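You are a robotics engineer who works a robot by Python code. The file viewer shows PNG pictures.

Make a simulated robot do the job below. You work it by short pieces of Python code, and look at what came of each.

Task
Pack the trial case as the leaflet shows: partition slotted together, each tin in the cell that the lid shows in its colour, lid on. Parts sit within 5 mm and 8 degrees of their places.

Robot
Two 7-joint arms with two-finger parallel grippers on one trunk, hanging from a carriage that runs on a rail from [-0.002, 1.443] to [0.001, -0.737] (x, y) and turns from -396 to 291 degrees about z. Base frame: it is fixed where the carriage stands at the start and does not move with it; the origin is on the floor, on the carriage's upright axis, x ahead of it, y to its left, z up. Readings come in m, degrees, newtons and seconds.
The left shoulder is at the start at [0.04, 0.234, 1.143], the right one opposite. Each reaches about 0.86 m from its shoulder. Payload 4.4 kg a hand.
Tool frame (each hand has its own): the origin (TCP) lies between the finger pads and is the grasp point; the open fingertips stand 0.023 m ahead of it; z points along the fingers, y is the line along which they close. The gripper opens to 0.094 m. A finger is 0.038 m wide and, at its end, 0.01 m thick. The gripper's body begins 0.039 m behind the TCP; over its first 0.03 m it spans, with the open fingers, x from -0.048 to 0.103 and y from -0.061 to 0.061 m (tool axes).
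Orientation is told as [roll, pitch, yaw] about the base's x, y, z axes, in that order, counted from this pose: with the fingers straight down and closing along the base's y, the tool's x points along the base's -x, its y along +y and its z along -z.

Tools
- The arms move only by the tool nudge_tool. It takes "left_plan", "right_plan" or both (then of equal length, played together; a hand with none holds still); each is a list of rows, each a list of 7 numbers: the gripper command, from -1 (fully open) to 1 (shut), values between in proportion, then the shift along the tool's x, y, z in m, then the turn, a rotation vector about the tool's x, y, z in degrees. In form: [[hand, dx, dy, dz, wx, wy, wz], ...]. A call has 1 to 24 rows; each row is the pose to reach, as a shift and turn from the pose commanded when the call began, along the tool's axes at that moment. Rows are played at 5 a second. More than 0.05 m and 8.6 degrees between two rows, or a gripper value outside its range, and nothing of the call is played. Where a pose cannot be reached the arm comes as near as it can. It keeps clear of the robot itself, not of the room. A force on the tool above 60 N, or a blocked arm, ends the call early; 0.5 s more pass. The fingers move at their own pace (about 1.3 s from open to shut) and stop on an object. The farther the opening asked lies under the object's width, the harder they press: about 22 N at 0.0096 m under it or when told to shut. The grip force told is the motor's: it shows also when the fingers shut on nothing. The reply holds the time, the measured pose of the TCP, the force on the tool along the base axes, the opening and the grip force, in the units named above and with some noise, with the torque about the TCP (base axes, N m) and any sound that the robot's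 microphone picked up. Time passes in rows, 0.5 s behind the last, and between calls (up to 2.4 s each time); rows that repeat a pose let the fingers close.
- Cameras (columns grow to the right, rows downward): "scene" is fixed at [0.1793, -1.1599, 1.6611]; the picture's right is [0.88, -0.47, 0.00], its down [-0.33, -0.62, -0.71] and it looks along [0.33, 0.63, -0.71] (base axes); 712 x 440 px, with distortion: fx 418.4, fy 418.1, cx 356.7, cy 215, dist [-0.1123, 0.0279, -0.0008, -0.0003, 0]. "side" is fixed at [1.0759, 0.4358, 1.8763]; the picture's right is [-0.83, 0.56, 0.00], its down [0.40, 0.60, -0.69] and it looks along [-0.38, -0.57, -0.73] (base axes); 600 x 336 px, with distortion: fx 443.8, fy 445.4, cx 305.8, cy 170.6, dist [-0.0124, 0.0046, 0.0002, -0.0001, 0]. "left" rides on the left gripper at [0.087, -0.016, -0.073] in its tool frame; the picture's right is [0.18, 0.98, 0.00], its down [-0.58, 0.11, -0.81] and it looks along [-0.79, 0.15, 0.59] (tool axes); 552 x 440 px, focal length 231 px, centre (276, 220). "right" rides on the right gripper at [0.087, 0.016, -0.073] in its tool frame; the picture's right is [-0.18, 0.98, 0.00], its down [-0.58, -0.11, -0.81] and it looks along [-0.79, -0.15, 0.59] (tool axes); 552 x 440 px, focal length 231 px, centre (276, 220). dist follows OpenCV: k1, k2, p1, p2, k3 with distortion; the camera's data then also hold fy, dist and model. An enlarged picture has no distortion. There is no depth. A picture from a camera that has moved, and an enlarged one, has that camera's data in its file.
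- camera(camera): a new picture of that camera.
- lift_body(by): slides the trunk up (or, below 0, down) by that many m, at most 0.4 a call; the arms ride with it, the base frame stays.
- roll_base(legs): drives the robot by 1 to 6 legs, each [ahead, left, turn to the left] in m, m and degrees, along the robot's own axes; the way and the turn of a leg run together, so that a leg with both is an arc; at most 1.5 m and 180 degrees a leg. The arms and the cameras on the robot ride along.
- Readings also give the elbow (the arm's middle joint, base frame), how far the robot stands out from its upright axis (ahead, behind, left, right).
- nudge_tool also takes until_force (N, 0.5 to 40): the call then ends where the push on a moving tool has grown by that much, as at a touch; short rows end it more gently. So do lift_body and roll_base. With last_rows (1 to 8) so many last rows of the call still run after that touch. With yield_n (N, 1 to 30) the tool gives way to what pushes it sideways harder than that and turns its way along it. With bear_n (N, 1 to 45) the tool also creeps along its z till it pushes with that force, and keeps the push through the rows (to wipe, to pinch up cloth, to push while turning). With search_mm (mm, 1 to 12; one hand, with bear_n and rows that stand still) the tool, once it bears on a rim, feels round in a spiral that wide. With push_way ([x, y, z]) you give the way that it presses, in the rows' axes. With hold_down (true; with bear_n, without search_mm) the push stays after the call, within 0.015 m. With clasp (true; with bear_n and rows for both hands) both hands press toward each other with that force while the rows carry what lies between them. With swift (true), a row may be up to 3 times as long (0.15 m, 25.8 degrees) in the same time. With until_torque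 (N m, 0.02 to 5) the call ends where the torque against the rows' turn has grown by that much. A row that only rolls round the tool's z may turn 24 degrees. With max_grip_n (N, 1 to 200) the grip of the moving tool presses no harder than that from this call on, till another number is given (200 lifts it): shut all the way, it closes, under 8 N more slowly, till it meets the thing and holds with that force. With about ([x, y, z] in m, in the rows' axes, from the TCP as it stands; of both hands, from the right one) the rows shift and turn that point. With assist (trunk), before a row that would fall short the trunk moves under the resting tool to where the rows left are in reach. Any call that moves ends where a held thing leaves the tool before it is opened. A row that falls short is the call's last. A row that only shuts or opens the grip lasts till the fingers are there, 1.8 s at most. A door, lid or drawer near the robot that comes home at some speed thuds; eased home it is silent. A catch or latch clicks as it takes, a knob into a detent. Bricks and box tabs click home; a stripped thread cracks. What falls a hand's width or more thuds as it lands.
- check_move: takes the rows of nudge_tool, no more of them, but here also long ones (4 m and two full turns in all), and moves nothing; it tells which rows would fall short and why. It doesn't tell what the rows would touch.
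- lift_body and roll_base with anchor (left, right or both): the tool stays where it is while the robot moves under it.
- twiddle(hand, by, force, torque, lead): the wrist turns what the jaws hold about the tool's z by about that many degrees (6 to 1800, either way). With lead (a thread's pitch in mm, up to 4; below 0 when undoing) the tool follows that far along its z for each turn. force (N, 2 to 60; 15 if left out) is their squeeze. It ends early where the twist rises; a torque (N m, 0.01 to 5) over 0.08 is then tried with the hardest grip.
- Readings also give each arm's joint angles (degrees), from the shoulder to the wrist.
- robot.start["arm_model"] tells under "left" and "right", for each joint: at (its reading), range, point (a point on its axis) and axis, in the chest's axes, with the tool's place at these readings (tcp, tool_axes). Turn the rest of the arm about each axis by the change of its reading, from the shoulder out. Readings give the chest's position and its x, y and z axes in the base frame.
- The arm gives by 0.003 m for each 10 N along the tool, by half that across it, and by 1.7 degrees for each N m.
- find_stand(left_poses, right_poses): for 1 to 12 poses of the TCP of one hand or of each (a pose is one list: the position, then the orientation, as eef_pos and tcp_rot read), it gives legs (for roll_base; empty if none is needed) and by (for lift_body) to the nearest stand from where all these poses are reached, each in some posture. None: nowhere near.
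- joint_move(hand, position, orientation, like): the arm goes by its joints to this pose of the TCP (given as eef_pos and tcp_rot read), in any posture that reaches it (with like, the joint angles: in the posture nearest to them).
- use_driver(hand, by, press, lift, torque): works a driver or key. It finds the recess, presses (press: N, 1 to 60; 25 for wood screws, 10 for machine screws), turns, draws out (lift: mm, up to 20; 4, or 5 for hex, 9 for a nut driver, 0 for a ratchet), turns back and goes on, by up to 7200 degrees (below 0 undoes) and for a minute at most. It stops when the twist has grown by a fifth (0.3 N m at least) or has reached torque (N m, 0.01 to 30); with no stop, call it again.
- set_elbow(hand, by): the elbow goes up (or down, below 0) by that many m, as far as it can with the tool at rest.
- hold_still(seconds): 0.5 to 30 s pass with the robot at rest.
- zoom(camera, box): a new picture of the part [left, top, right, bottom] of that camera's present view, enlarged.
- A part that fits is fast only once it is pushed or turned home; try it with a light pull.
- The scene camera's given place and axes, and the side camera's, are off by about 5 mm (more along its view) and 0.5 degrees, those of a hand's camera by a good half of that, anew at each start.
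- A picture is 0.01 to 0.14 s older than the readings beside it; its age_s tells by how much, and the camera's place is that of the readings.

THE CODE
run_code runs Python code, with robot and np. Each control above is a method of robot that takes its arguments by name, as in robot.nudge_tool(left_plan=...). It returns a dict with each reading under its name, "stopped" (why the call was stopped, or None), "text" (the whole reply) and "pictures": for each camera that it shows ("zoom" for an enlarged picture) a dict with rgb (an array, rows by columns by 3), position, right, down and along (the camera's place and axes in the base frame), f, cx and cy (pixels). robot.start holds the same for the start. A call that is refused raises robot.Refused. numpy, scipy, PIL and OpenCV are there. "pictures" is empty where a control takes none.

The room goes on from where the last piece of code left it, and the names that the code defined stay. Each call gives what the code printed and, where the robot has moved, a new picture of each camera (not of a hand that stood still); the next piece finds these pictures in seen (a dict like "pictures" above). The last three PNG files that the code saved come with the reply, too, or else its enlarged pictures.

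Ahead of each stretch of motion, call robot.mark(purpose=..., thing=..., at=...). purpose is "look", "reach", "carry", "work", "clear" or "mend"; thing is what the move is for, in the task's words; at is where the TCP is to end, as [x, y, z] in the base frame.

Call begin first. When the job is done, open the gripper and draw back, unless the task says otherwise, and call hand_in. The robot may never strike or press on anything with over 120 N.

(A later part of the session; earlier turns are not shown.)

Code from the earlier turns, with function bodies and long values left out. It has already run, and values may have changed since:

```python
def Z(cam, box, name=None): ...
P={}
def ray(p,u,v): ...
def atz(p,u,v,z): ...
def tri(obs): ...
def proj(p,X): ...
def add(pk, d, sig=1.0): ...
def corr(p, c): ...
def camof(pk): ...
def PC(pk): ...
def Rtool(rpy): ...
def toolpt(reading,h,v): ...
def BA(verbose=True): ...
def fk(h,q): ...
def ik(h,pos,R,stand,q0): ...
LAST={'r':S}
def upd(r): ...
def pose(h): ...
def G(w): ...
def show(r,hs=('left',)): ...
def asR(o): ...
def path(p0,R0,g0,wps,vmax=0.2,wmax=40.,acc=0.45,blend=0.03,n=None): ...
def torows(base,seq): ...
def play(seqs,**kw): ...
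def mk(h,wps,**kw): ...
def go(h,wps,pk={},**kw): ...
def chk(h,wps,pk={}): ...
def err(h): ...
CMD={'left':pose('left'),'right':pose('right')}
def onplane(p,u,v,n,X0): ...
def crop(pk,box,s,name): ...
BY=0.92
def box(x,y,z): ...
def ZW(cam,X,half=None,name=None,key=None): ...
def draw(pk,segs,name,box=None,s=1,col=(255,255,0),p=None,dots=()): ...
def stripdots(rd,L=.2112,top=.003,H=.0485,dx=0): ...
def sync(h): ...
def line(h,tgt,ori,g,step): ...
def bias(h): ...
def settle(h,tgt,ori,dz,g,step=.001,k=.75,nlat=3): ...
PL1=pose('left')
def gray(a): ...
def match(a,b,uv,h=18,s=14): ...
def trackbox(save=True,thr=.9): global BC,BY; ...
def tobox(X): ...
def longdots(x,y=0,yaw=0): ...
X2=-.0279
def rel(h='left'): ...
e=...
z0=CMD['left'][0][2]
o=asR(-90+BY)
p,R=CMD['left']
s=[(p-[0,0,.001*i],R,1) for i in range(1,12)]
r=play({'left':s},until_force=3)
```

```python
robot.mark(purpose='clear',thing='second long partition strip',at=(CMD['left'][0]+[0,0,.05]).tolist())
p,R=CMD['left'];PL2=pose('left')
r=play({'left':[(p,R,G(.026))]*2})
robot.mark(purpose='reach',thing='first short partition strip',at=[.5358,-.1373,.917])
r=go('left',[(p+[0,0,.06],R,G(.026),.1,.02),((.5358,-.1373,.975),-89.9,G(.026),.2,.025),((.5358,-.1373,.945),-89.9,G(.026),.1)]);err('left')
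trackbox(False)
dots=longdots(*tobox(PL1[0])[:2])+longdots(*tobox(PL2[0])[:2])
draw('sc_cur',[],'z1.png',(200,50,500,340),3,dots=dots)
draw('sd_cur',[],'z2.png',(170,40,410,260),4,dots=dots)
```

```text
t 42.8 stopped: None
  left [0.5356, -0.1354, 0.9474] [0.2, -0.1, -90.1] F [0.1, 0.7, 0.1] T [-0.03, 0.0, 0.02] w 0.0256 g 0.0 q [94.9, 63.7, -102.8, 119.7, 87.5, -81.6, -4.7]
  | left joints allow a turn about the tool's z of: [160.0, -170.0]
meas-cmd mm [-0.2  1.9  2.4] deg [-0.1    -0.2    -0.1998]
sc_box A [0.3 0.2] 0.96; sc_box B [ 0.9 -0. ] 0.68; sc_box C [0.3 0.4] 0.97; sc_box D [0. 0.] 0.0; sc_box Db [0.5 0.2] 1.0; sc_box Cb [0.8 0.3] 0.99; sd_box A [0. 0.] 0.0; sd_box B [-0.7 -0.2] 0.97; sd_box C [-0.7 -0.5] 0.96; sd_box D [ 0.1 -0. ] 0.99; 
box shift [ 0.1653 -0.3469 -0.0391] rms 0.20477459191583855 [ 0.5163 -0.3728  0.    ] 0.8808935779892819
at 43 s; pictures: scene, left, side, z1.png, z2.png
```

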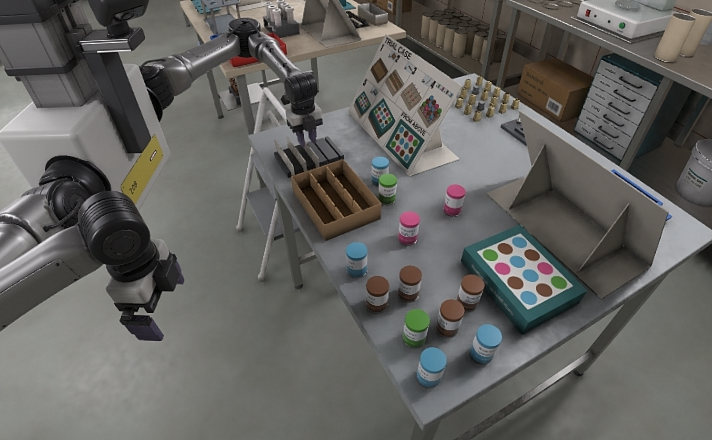

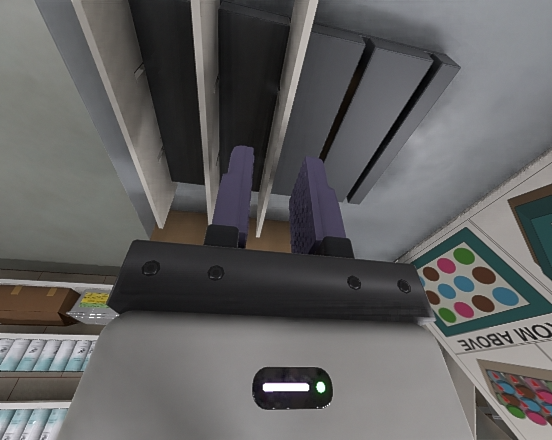

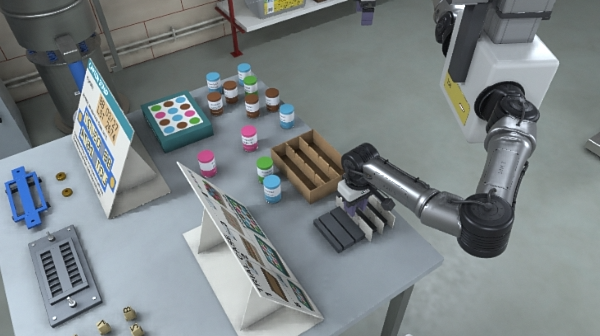

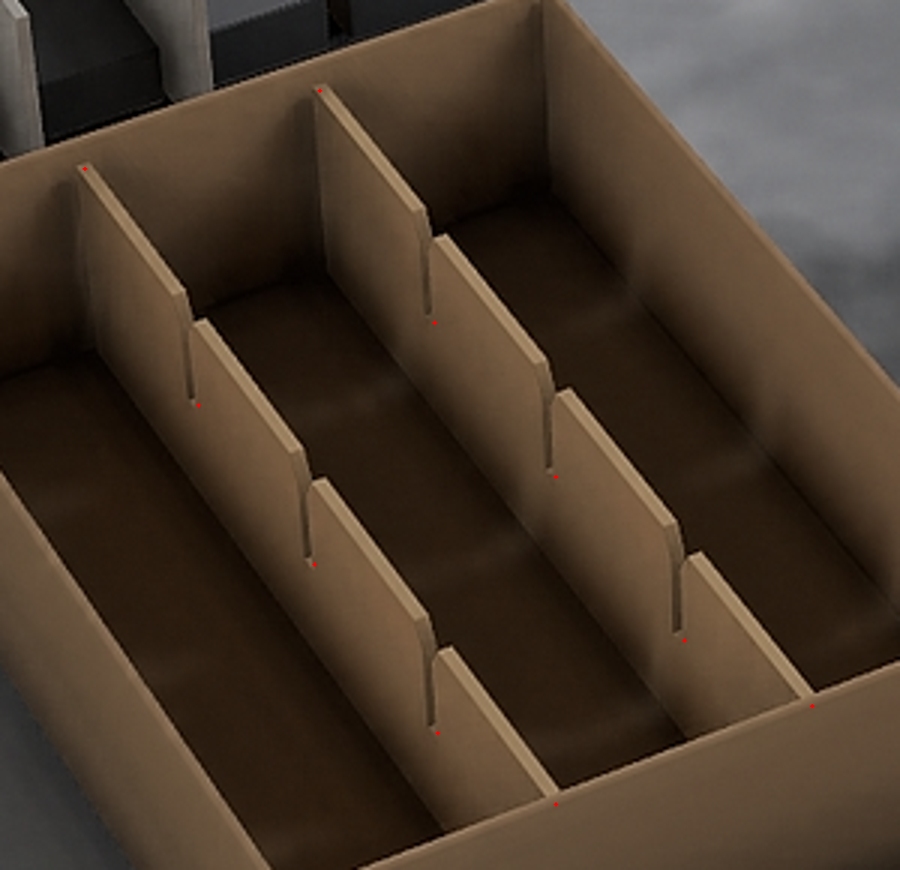

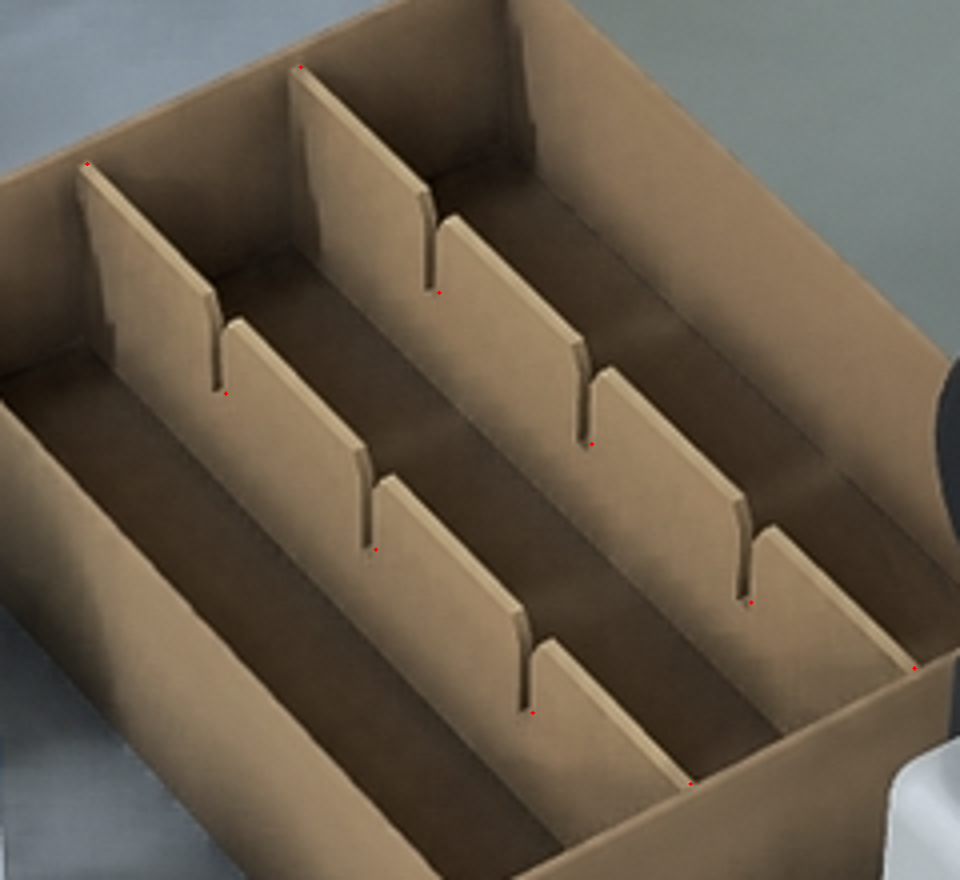

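```python
def pickshort(c):
    tgt=np.array([c[0],c[1],.917])
    s=mk('left',[(tgt,-89.9,G(.026))],vmax=.06);s+=[(tgt,asR(-89.9),1.0)]*2
    r=play({'left':s});show(r);err('left')
    p,R=pose('left');return (R.T@(np.array([c[0],c[1],.9137])-p))
off=pickshort((.5358,-.1373));print('strip in tool',off*1000)
def carryshort(c,yb,name):
    # strip centre goes to box x = XS
    x=XS+off[0]
    robot.mark(purpose='carry',thing=name,at=box(x,yb,.916).tolist())
    r=go('left',[((c[0],c[1],.995),-89.9,1,.12,.015),(box(x,yb,.995),BY,1,.2,.012),(box(x,yb,.976),BY,1,.03)],pk=dict(wmax=41));err('left');rel()
    return x
XS=-.0002
xt=carryshort((.5358,-.1373),-.0005,'first short partition strip')
def shortpics():
    P['sc_p5']=Z('scene',[280,130,390,235]);P['sd_p5']=Z('side',[262,112,366,208])
    rim=[box(sx*.0823,sy*.1095,.9172) for sx in(-1,1) for sy in(-1,1)]
    d=stripdots(LAST['r'],L=.1572,top=off[2],dx=off[0])+[toolpt(LAST['r'],'left',[off[0]+sx*.02725,0,off[2]+.024]) for sx in(-1,1)]
    draw('sc_p5',[],'z1.png',(180,130,490,400),3,dots=d+rim)
    draw('sd_p5',[],'z2.png',(130,20,460,290),3,dots=d+rim)
shortpics()
```

```text
t 45.0 stopped: None
  left [0.5338, -0.1376, 0.9196] [0.2, -0.1, -90.1] F [0.2, -0.6, -0.1] T [0.02, 0.01, 0.02] w 0.0023 g 22.2 q [91.8, 63.1, -103.7, 118.9, 84.5, -78.9, -4.5]
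  | left joints allow a turn about the tool's z of: [160.0, -170.0]
meas-cmd mm [-2.  -0.3  2.6] deg [-0.1    -0.2    -0.1998]
strip in tool [0.3138 1.9789 5.9064]
t 49.3 stopped: None
  left [0.5158, -0.3727, 0.9781] [-0.2, -0.3, 0.8] F [0.0, -0.8, 0.3] T [-0.03, 0.04, 0.03] w 0.0023 g 22.0 q [97.0, 27.0, -101.0, 95.3, 95.2, -81.5, 97.4]
  | left joints allow a turn about the tool's z of: [270.0, -70.0]
meas-cmd mm [-0.5868  0.5951  2.1   ] deg [-0.1956 -0.3029 -0.0814]
  in box mm [ -0.5   0.1 978.1] rot [-0.2, -0.3, 0.8] F [0.0, -0.8, 0.3] T [-0.03, 0.04, 0.03] stop None
at 49 s; pictures: scene, left, side, z1.png, z2.png
```

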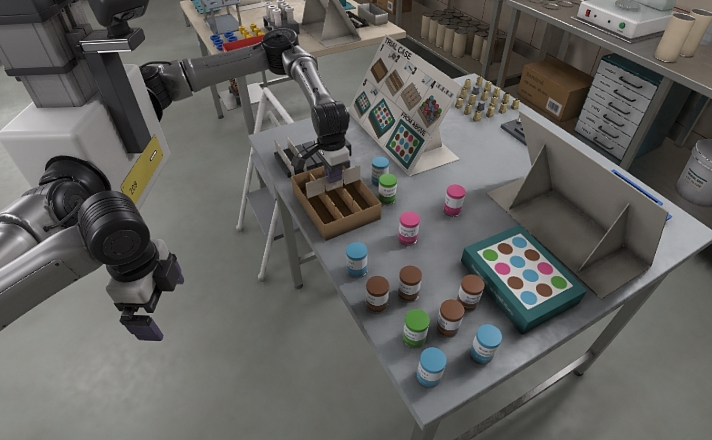

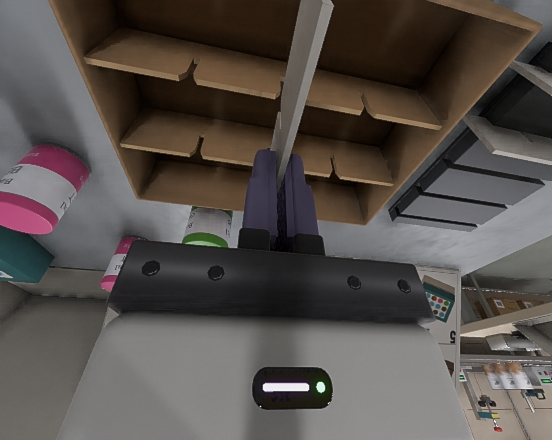

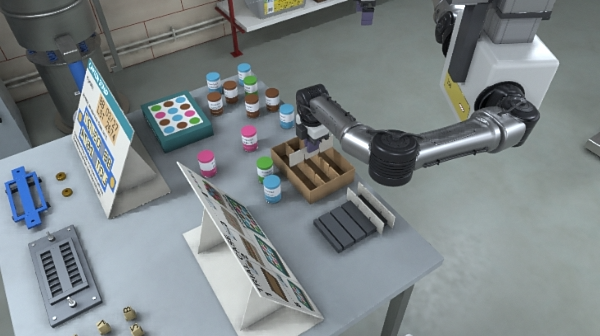

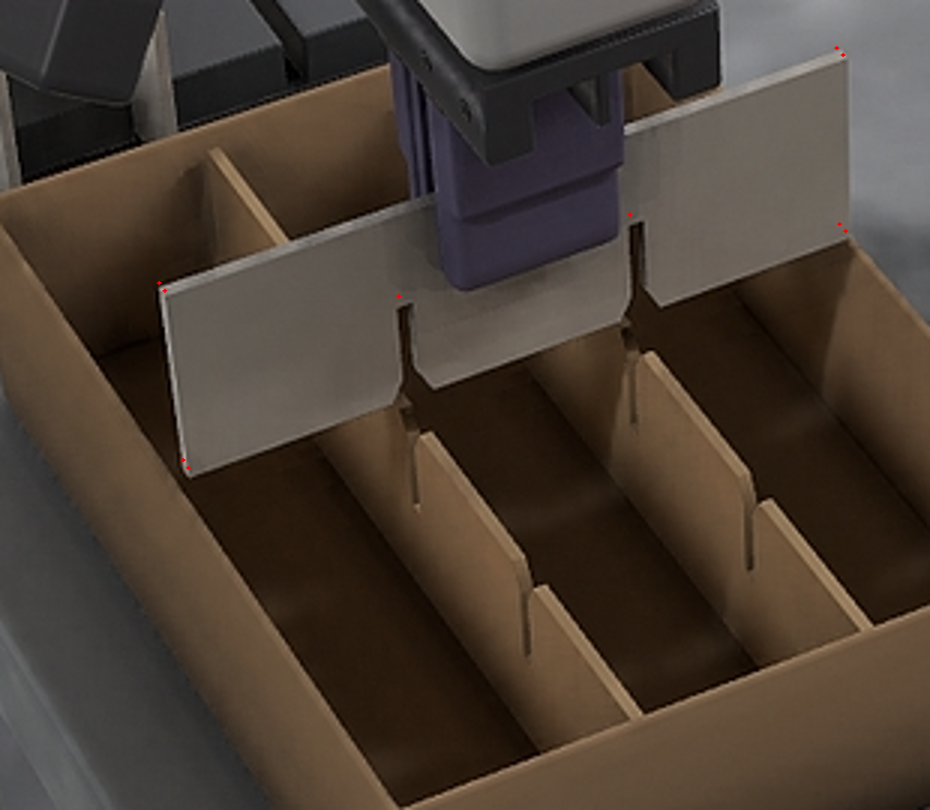

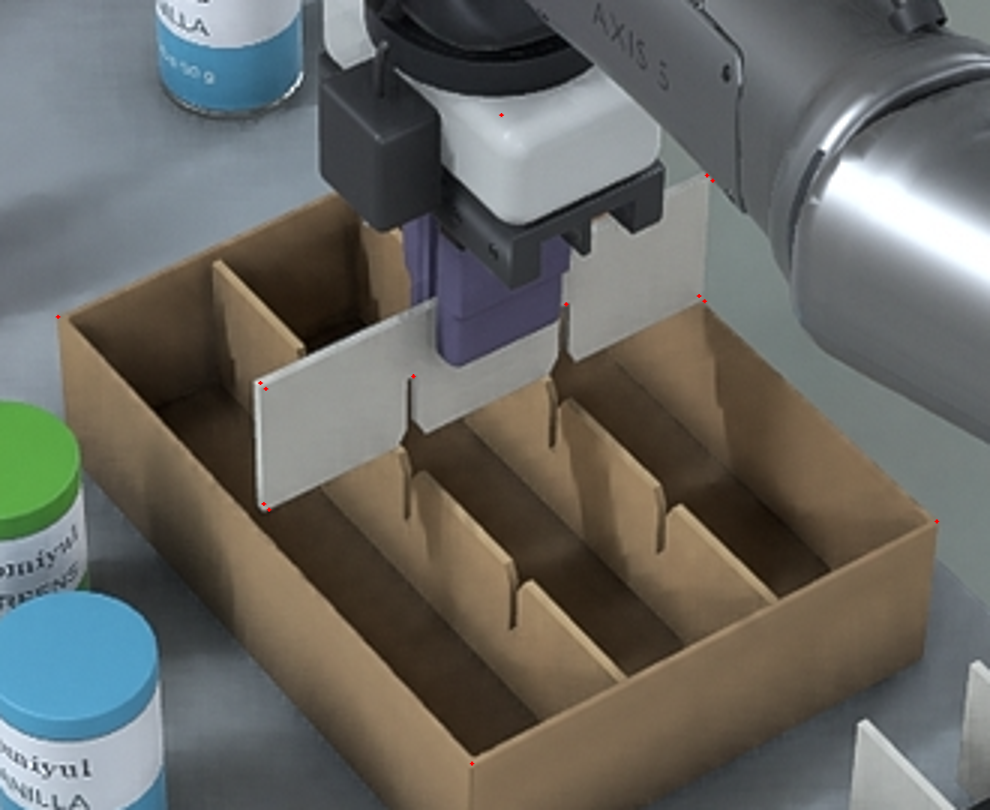

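```python
o=asR(BY)
s=[(box(xt+.0002,-.0001,z),o,1) for z in np.linspace(.975,.952,16)]
r=play({'left':s},until_force=3);rel();err('left')
shortpics()
```

```text
in box mm [  1.6   1.4 953.7] rot [-0.1, -0.3, 0.8] F [-0.3, 0.2, -0.1] T [-0.02, -0.06, 0.0] stop None
meas-cmd mm [1.2194 1.4921 1.7   ] deg [-0.0956 -0.3014 -0.0812]
at 53 s; pictures: scene, left, side, z1.png, z2.png
```

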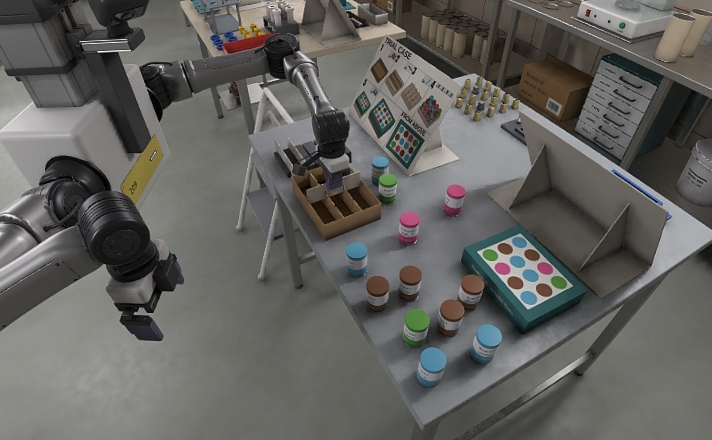

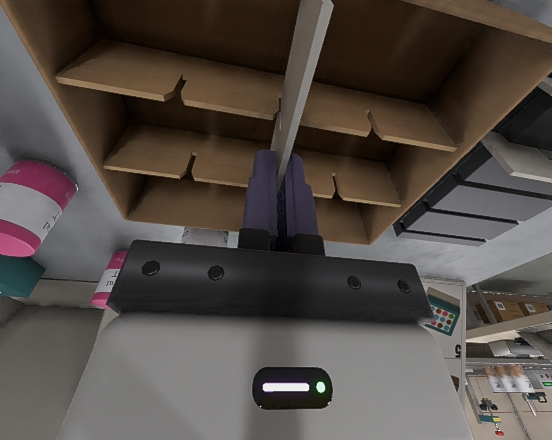

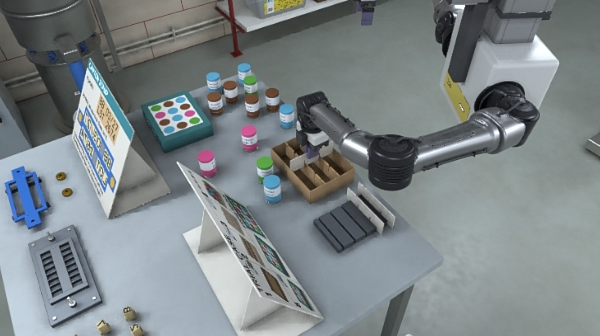

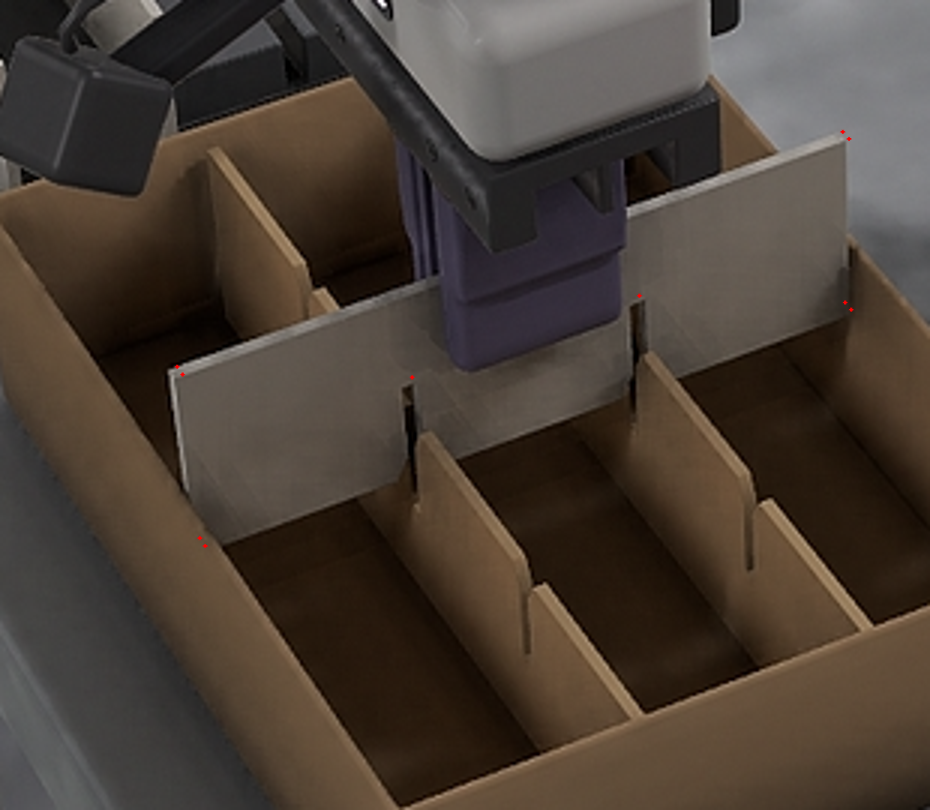

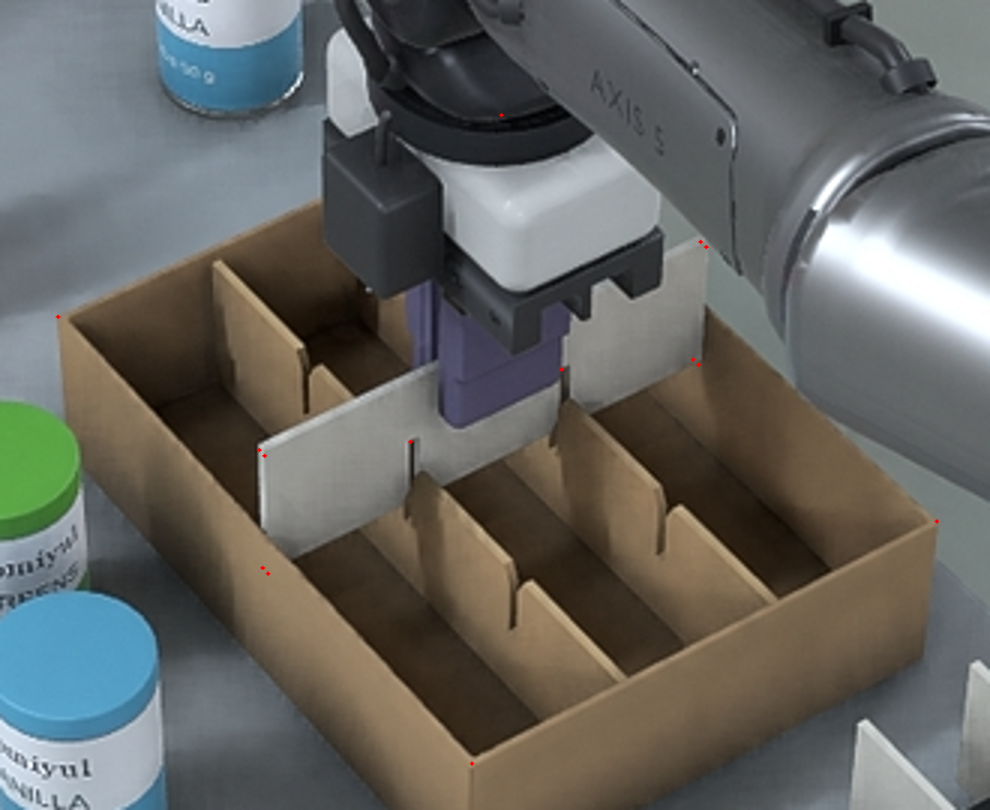

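```python
robot.mark(purpose='work',thing='first short partition strip',at=box(xt,0,.919).tolist())
s=[(box(xt+.0002,-.0001,z),o,1) for z in list(np.linspace(.949,.925,8))+list(np.arange(.9235,.911,-.0012))]
r=play({'left':s},until_force=4);rel();print(len(s),[round(x[0][2],4) for x in s])
shortpics()
```

```text
in box mm [ -0.4   0.9 918.2] rot [-0.1, 0.0, 0.9] F [0.5, -0.8, 0.2] T [0.01, 0.01, -0.02] stop stopped in row 17 (left hand): the force on the tool changed by as much as was asked; the commanded pose now lies on the row's line, as far along as the tool got
19 [np.float64(0.949), np.float64(0.9456), np.float64(0.9421), np.float64(0.9387), np.float64(0.9353), np.float64(0.9319), np.float64(0.9284), np.float64(0.925), np.float64(0.9235), np.float64(0.9223), np.float64(0.9211), np.float64(0.9199), np.float64(0.9187), np.float64(0.9175), np.float64(0.9163), np.float64(0.9151), np.float64(0.9139), np.float64(0.9127), np.float64(0.9115)]
at 57 s; pictures: scene, left, side, z1.png, z2.png
```

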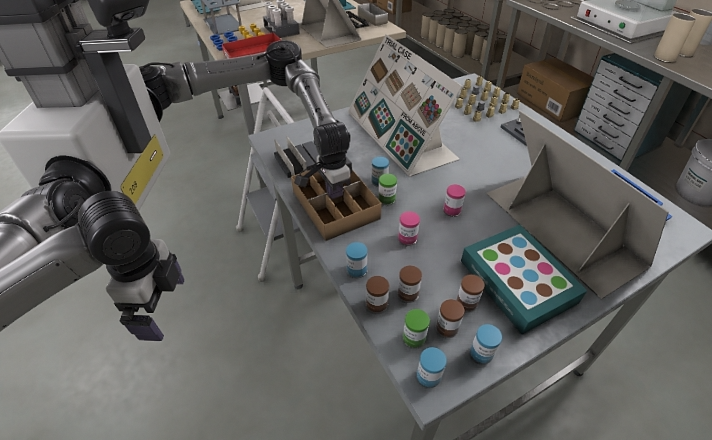

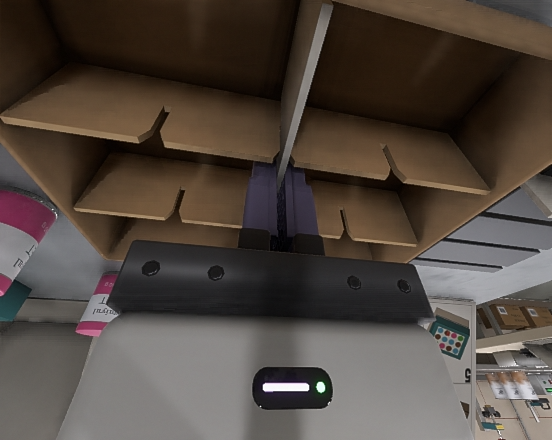

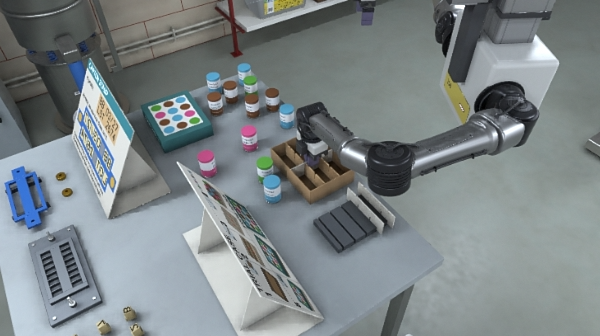

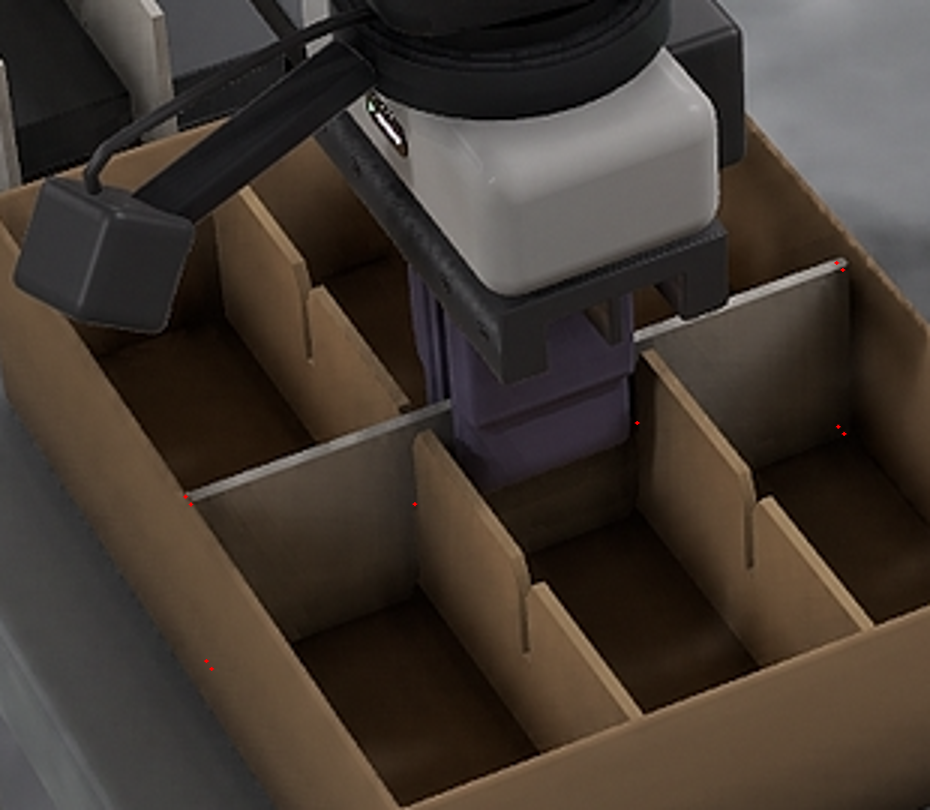

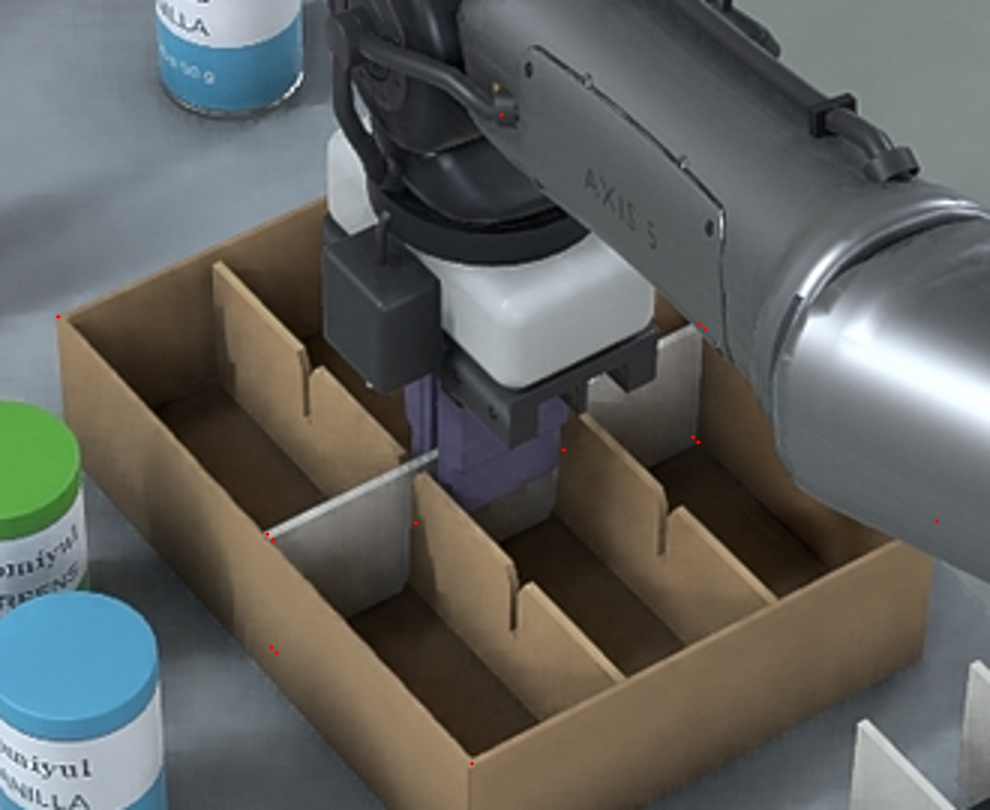

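```python
def keepline(s,h='left'):
    p=s[-1][0].copy();p[2]=pose(h)[0][2];CMD[h]=(p,s[-1][1])
keepline(s)
def nextshort(c,name,prev):
    p,R=CMD['left']
    robot.mark(purpose='clear',thing=prev,at=(p+[0,0,.05]).tolist())
    r=play({'left':[(p,R,G(.026))]})
    robot.mark(purpose='reach',thing=name,at=[c[0],c[1],.917])
    tgt=np.array([c[0],c[1],.917])
    s=mk('left',[(p+[0,0,.055],R,G(.026),.12,.015),(tgt+[0,0,.055],-89.9,G(.026),.2,.015),(tgt,-89.9,G(.026),.08)],wmax=41)
    s+=[(tgt,asR(-89.9),1.0)]*2
    print(len(s));r=play({'left':s});show(r);err('left')
    p,R=pose('left');p=(p+tgt)/2;return (R.T@(np.array([c[0],c[1],.9137])-p))
off=nextshort((.4962,-.1373),'second short partition strip','first short partition strip');print(off*1000)
trackbox(False)
xt=carryshort((.4962,-.1373),-.0546,'second short partition strip')
def shortpics(dy=0):
    P['sc_p5']=Z('scene',[280,130,390,235]);P['sd_p5']=Z('side',[262,112,366,208])
    rim=[box(sx*.0823,sy*.1095,.9172) for sx in(-1,1) for sy in(-1,1)]
    rd={'left_eef_pos':CMD['left'][0],'left_tcp_rot':[0,0,BY]}
    d=stripdots(rd,L=.1572,top=off[2],dx=off[0])+[toolpt(rd,'left',[off[0]+sx*.02725,0,off[2]+.024]) for sx in(-1,1)]
    a=int(dy*-800);b=int(dy*-900)
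    draw('sc_p5',[],'z1.png',(180+a,130+b,490+a,400+b),3,dots=d+rim)
    draw('sd_p5',[],'z2.png',(130,20,460,290),3,dots=d+rim)
shortpics(-.04)
```

```text
21
t 63.0 stopped: None
  left [0.4955, -0.1361, 0.9167] [0.2, 0.1, -89.9] F [-0.2, -0.7, 0.6] T [0.01, 0.0, 0.02] w 0.0025 g 21.6 q [92.0, 63.7, -105.4, 125.9, 82.4, -78.5, 2.2]
  | left joints allow a turn about the tool's z of: [170.0, -170.0]
meas-cmd mm [-0.7  1.2 -0.3] deg [ 0.1003 -0.1998 -0.0002]
[-0.6061  0.338   3.1501]
sc_box A [0.7 0.1] 0.96; sc_box B [ 1.4 -0.2] 0.67; sc_box C [0.7 0.3] 0.97; sc_box D [-8.3 13.6] 0.69; sc_box Db [0.9 0.1] 1.0; sc_box Cb [1.2 0.2] 0.99; sd_box A [0. 0.] 0.0; sd_box B [-1.1  0. ] 0.97; sd_box C [-1.  -0.3] 0.96; sd_box D [0.  0.1] 0.99; 
box shift [ 0.4438 -0.3532 -0.0538] rms 0.23648143621399373 [ 0.5165 -0.3728  0.    ] 0.8661508651821298
t 67.1 stopped: None
  left [0.5161, -0.4262, 0.9758] [0.1, -0.4, 0.5] F [-0.3, 0.7, 0.5] T [-0.03, 0.03, -0.02] w 0.0025 g 22.0 q [95.8, 18.5, -100.5, 84.9, 96.0, -82.0, 95.2]
  | left joints allow a turn about the tool's z of: [260.0, -80.0]
meas-cmd mm [-0.4631  1.2091 -0.2   ] deg [ 0.1048 -0.3988 -0.3658]
  in box mm [ -1.3 -53.4 975.8] rot [0.1, -0.4, 0.5] F [-0.3, 0.7, 0.5] T [-0.03, 0.03, -0.02] stop None
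at 67 s; pictures: scene, left, side, z1.png, z2.png
```

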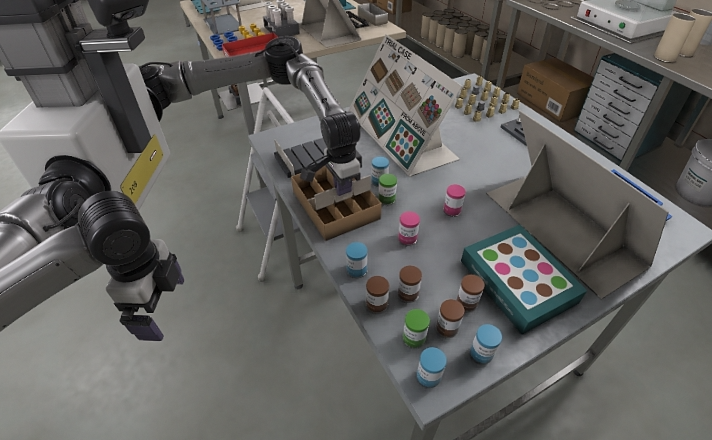

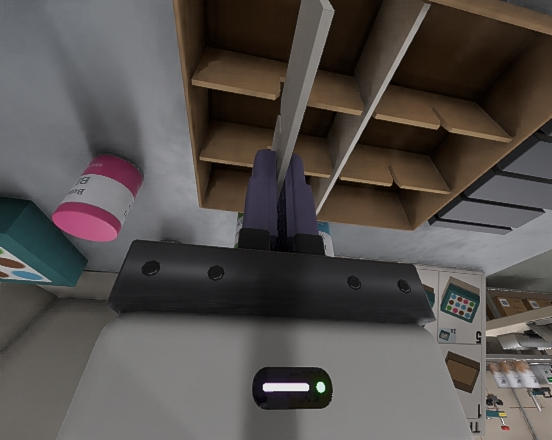

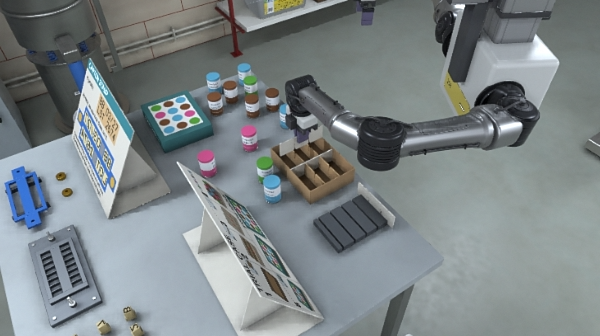

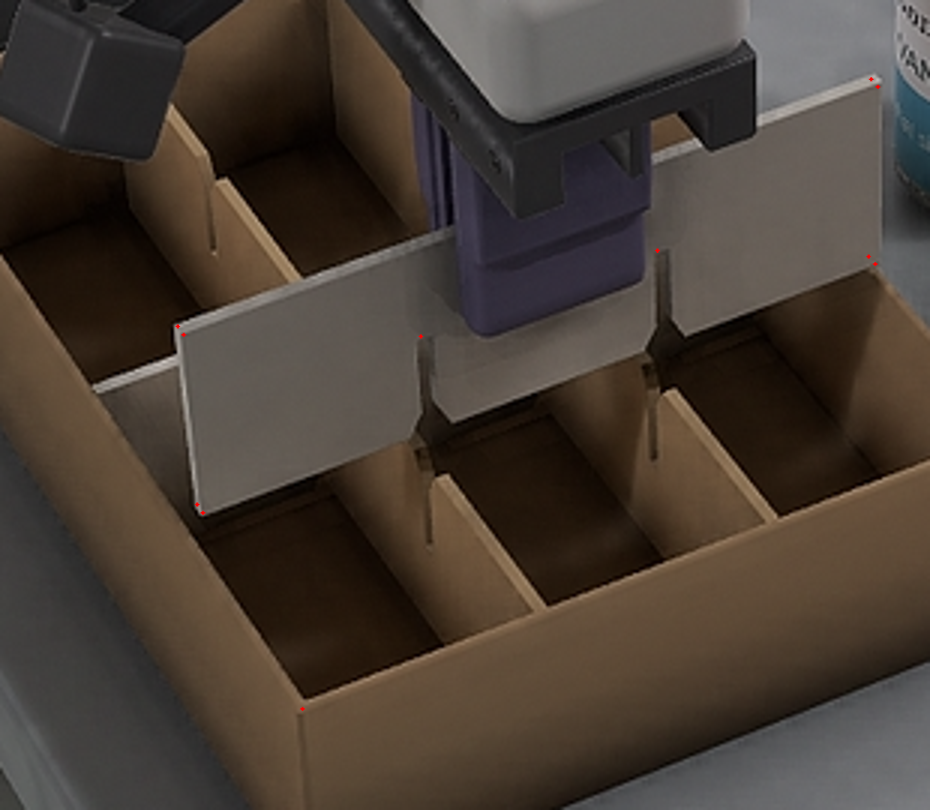

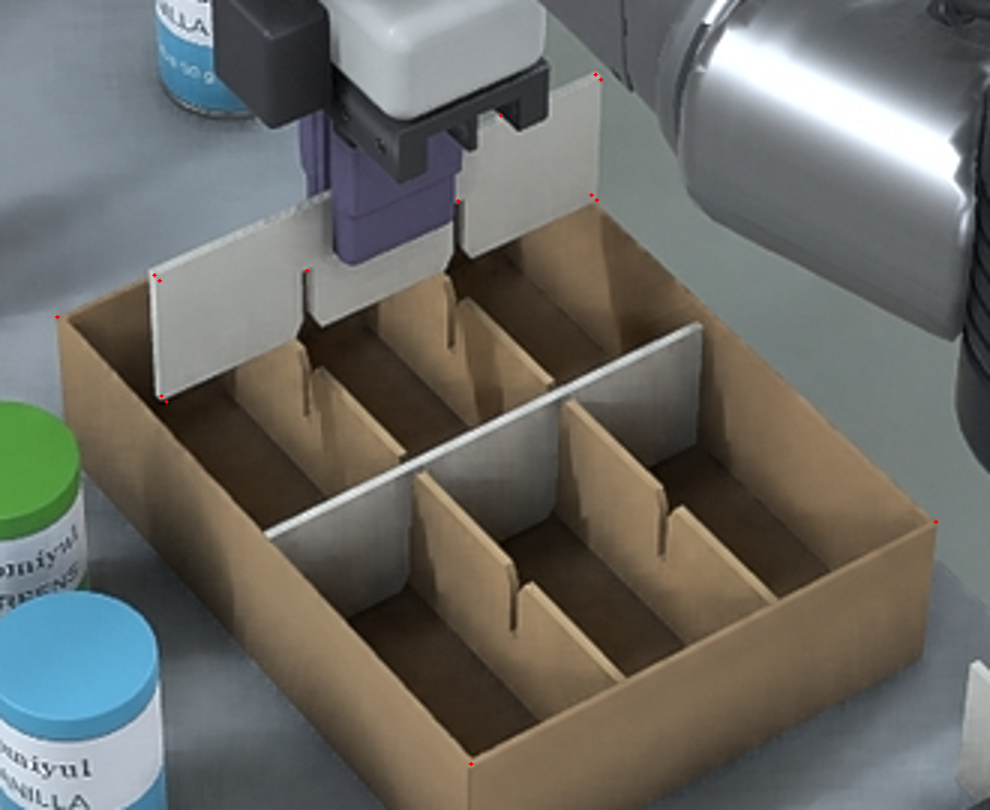

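```python
def slide(x,y,name):
    robot.mark(purpose='work',thing=name,at=box(x,y,.916).tolist())
    zs=list(np.linspace(.9738,.958,8))+list(np.linspace(.954,.921,8))+list(np.linspace(.9188,.909,8))
    s=[(box(x,y,z),asR(BY),1) for z in zs]
    r=play({'left':s},until_force=4);rel();keepline(s);return r
r=slide(xt-.0002,-.0544,'second short partition strip')
shortpics(-.04)
```

```text
in box mm [ -1.1 -53.1 915.9] rot [0.1, 0.0, 0.5] F [-0.1, -0.1, 0.3] T [0.01, -0.01, -0.03] stop stopped in row 22 (left hand): the force on the tool changed by as much as was asked; the commanded pose now lies on the row's line, as far along as the tool got
at 72 s; pictures: scene, left, side, z1.png, z2.png
```

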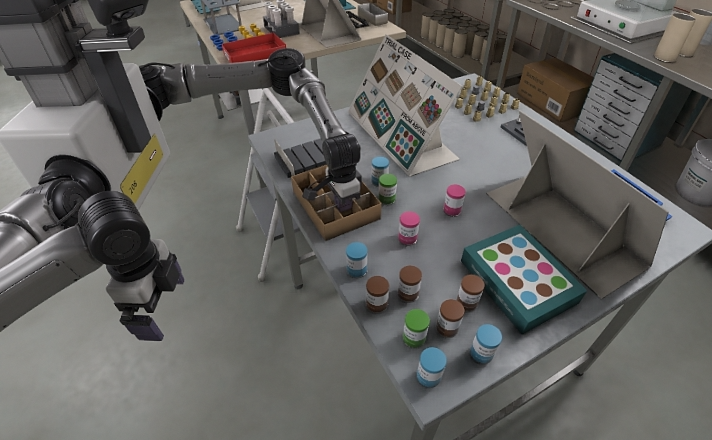

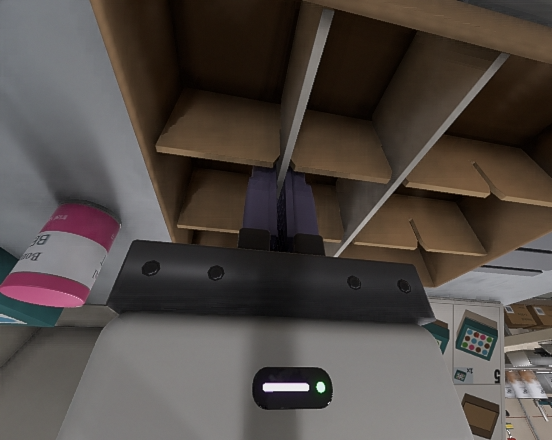

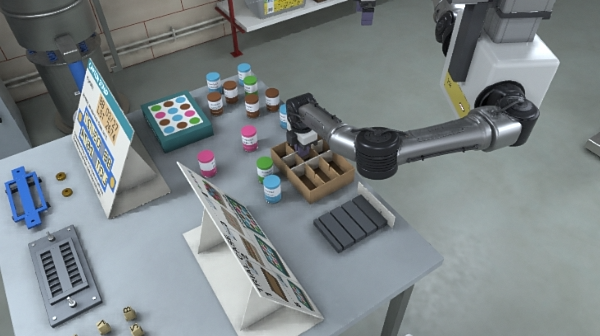

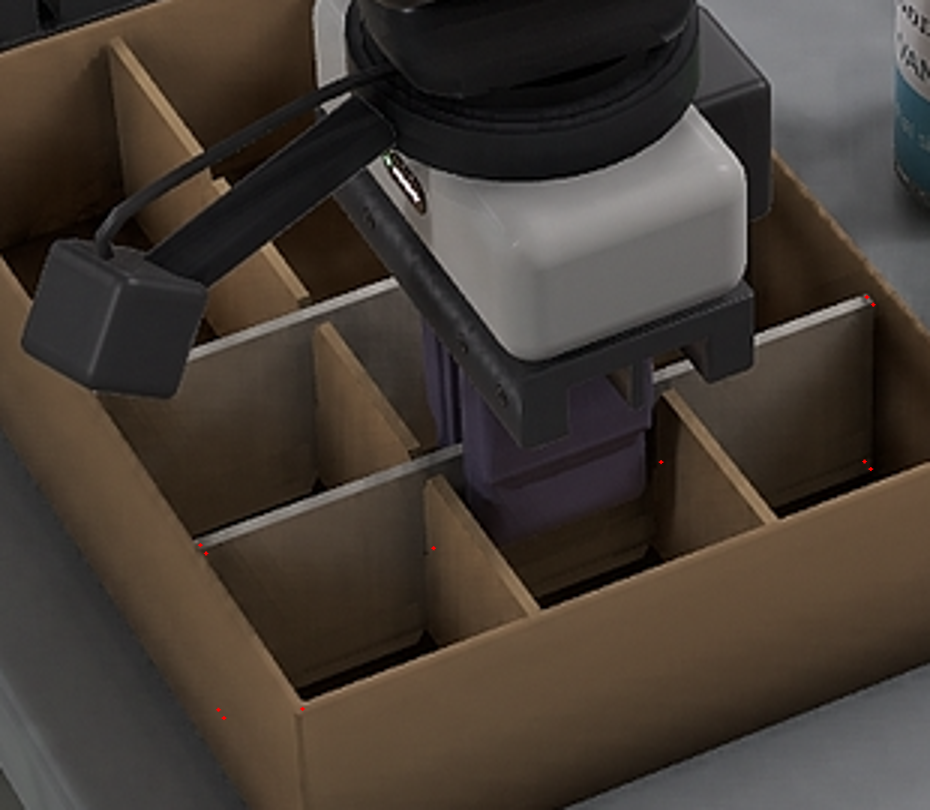

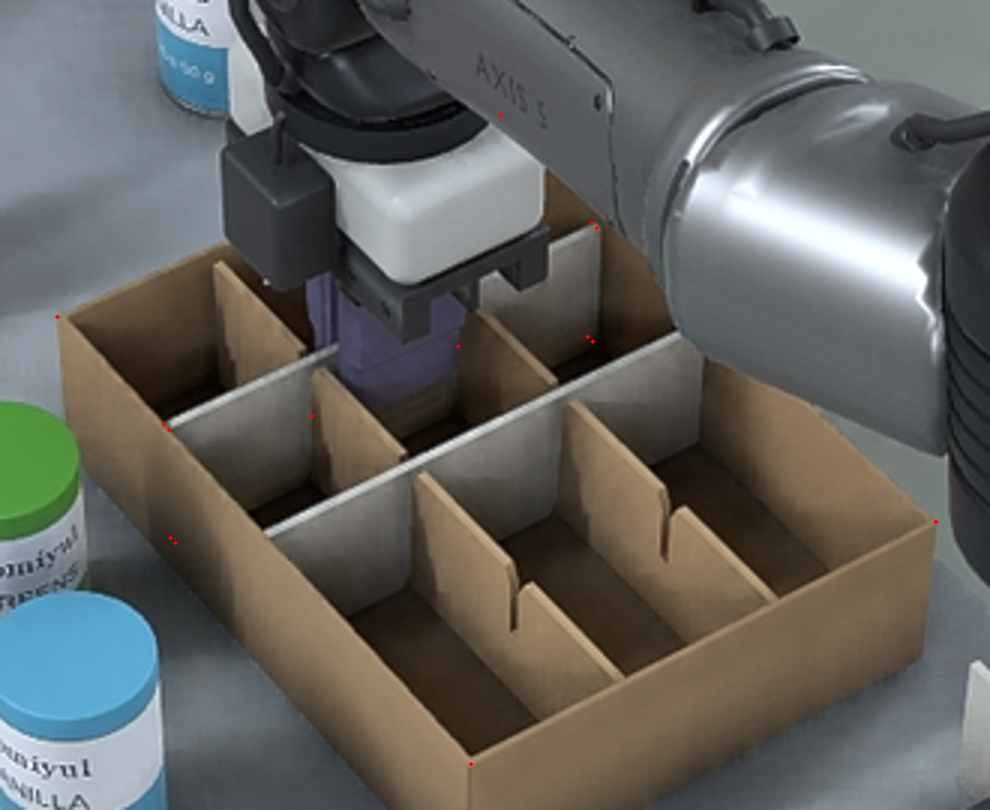

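```python
off=nextshort((.4558,-.1378),'third short partition strip','second short partition strip');print(off*1000)
trackbox(False)
xt=carryshort((.4558,-.1378),.0543,'third short partition strip')
shortpics(.04)
```

```text
21
t 78.5 stopped: None
  left [0.4552, -0.1359, 0.9171] [0.1, -0.1, -90.1] F [-0.3, 1.3, -0.1] T [0.03, 0.0, 0.02] w 0.0023 g 21.5 q [93.1, 63.7, -107.6, 133.0, 80.6, -78.2, 9.2]
  | left joints allow a turn about the tool's z of: [180.0, -160.0]
meas-cmd mm [-0.6  1.9  0.1] deg [-0.1    -0.1    -0.1999]
[-0.9436  0.2958  3.3522]
sc_box A [0.3 0.2] 0.93; sc_box B [ 3. -0.] 0.67; sc_box C [0.5 0.9] 0.96; sc_box D [0. 0.] 0.0; sc_box Db [0.4 0.5] 1.0; sc_box Cb [0.9 0.9] 0.99; sd_box A [-0.2 -0.9] 0.47; sd_box B [-1.4 -0.4] 0.97; sd_box C [-0.9 -0.9] 0.97; sd_box D [ 0.1 -0.1] 0.99; 
box shift [ 0.2227 -0.6399 -0.1389] rms 0.284112105941666 [ 0.5163 -0.3731  0.    ] 0.7810728942739934
t 82.7 stopped: None
  left [0.512, -0.3169, 0.9745] [0.1, -0.1, 0.4] F [-0.9, 0.1, -0.1] T [0.0, -0.02, 0.0] w 0.0023 g 22.3 q [97.7, 35.2, -102.3, 104.4, 94.2, -81.1, 97.9]
  | left joints allow a turn about the tool's z of: [270.0, -70.0]
meas-cmd mm [-2.4389  1.9106 -1.5   ] deg [ 0.101 -0.099 -0.381]
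  in box mm [ -3.6  56.2 974.5] rot [0.1, -0.1, 0.4] F [-0.9, 0.1, -0.1] T [0.0, -0.02, 0.0] stop None
at 83 s; pictures: scene, left, side, z1.png, z2.png
```

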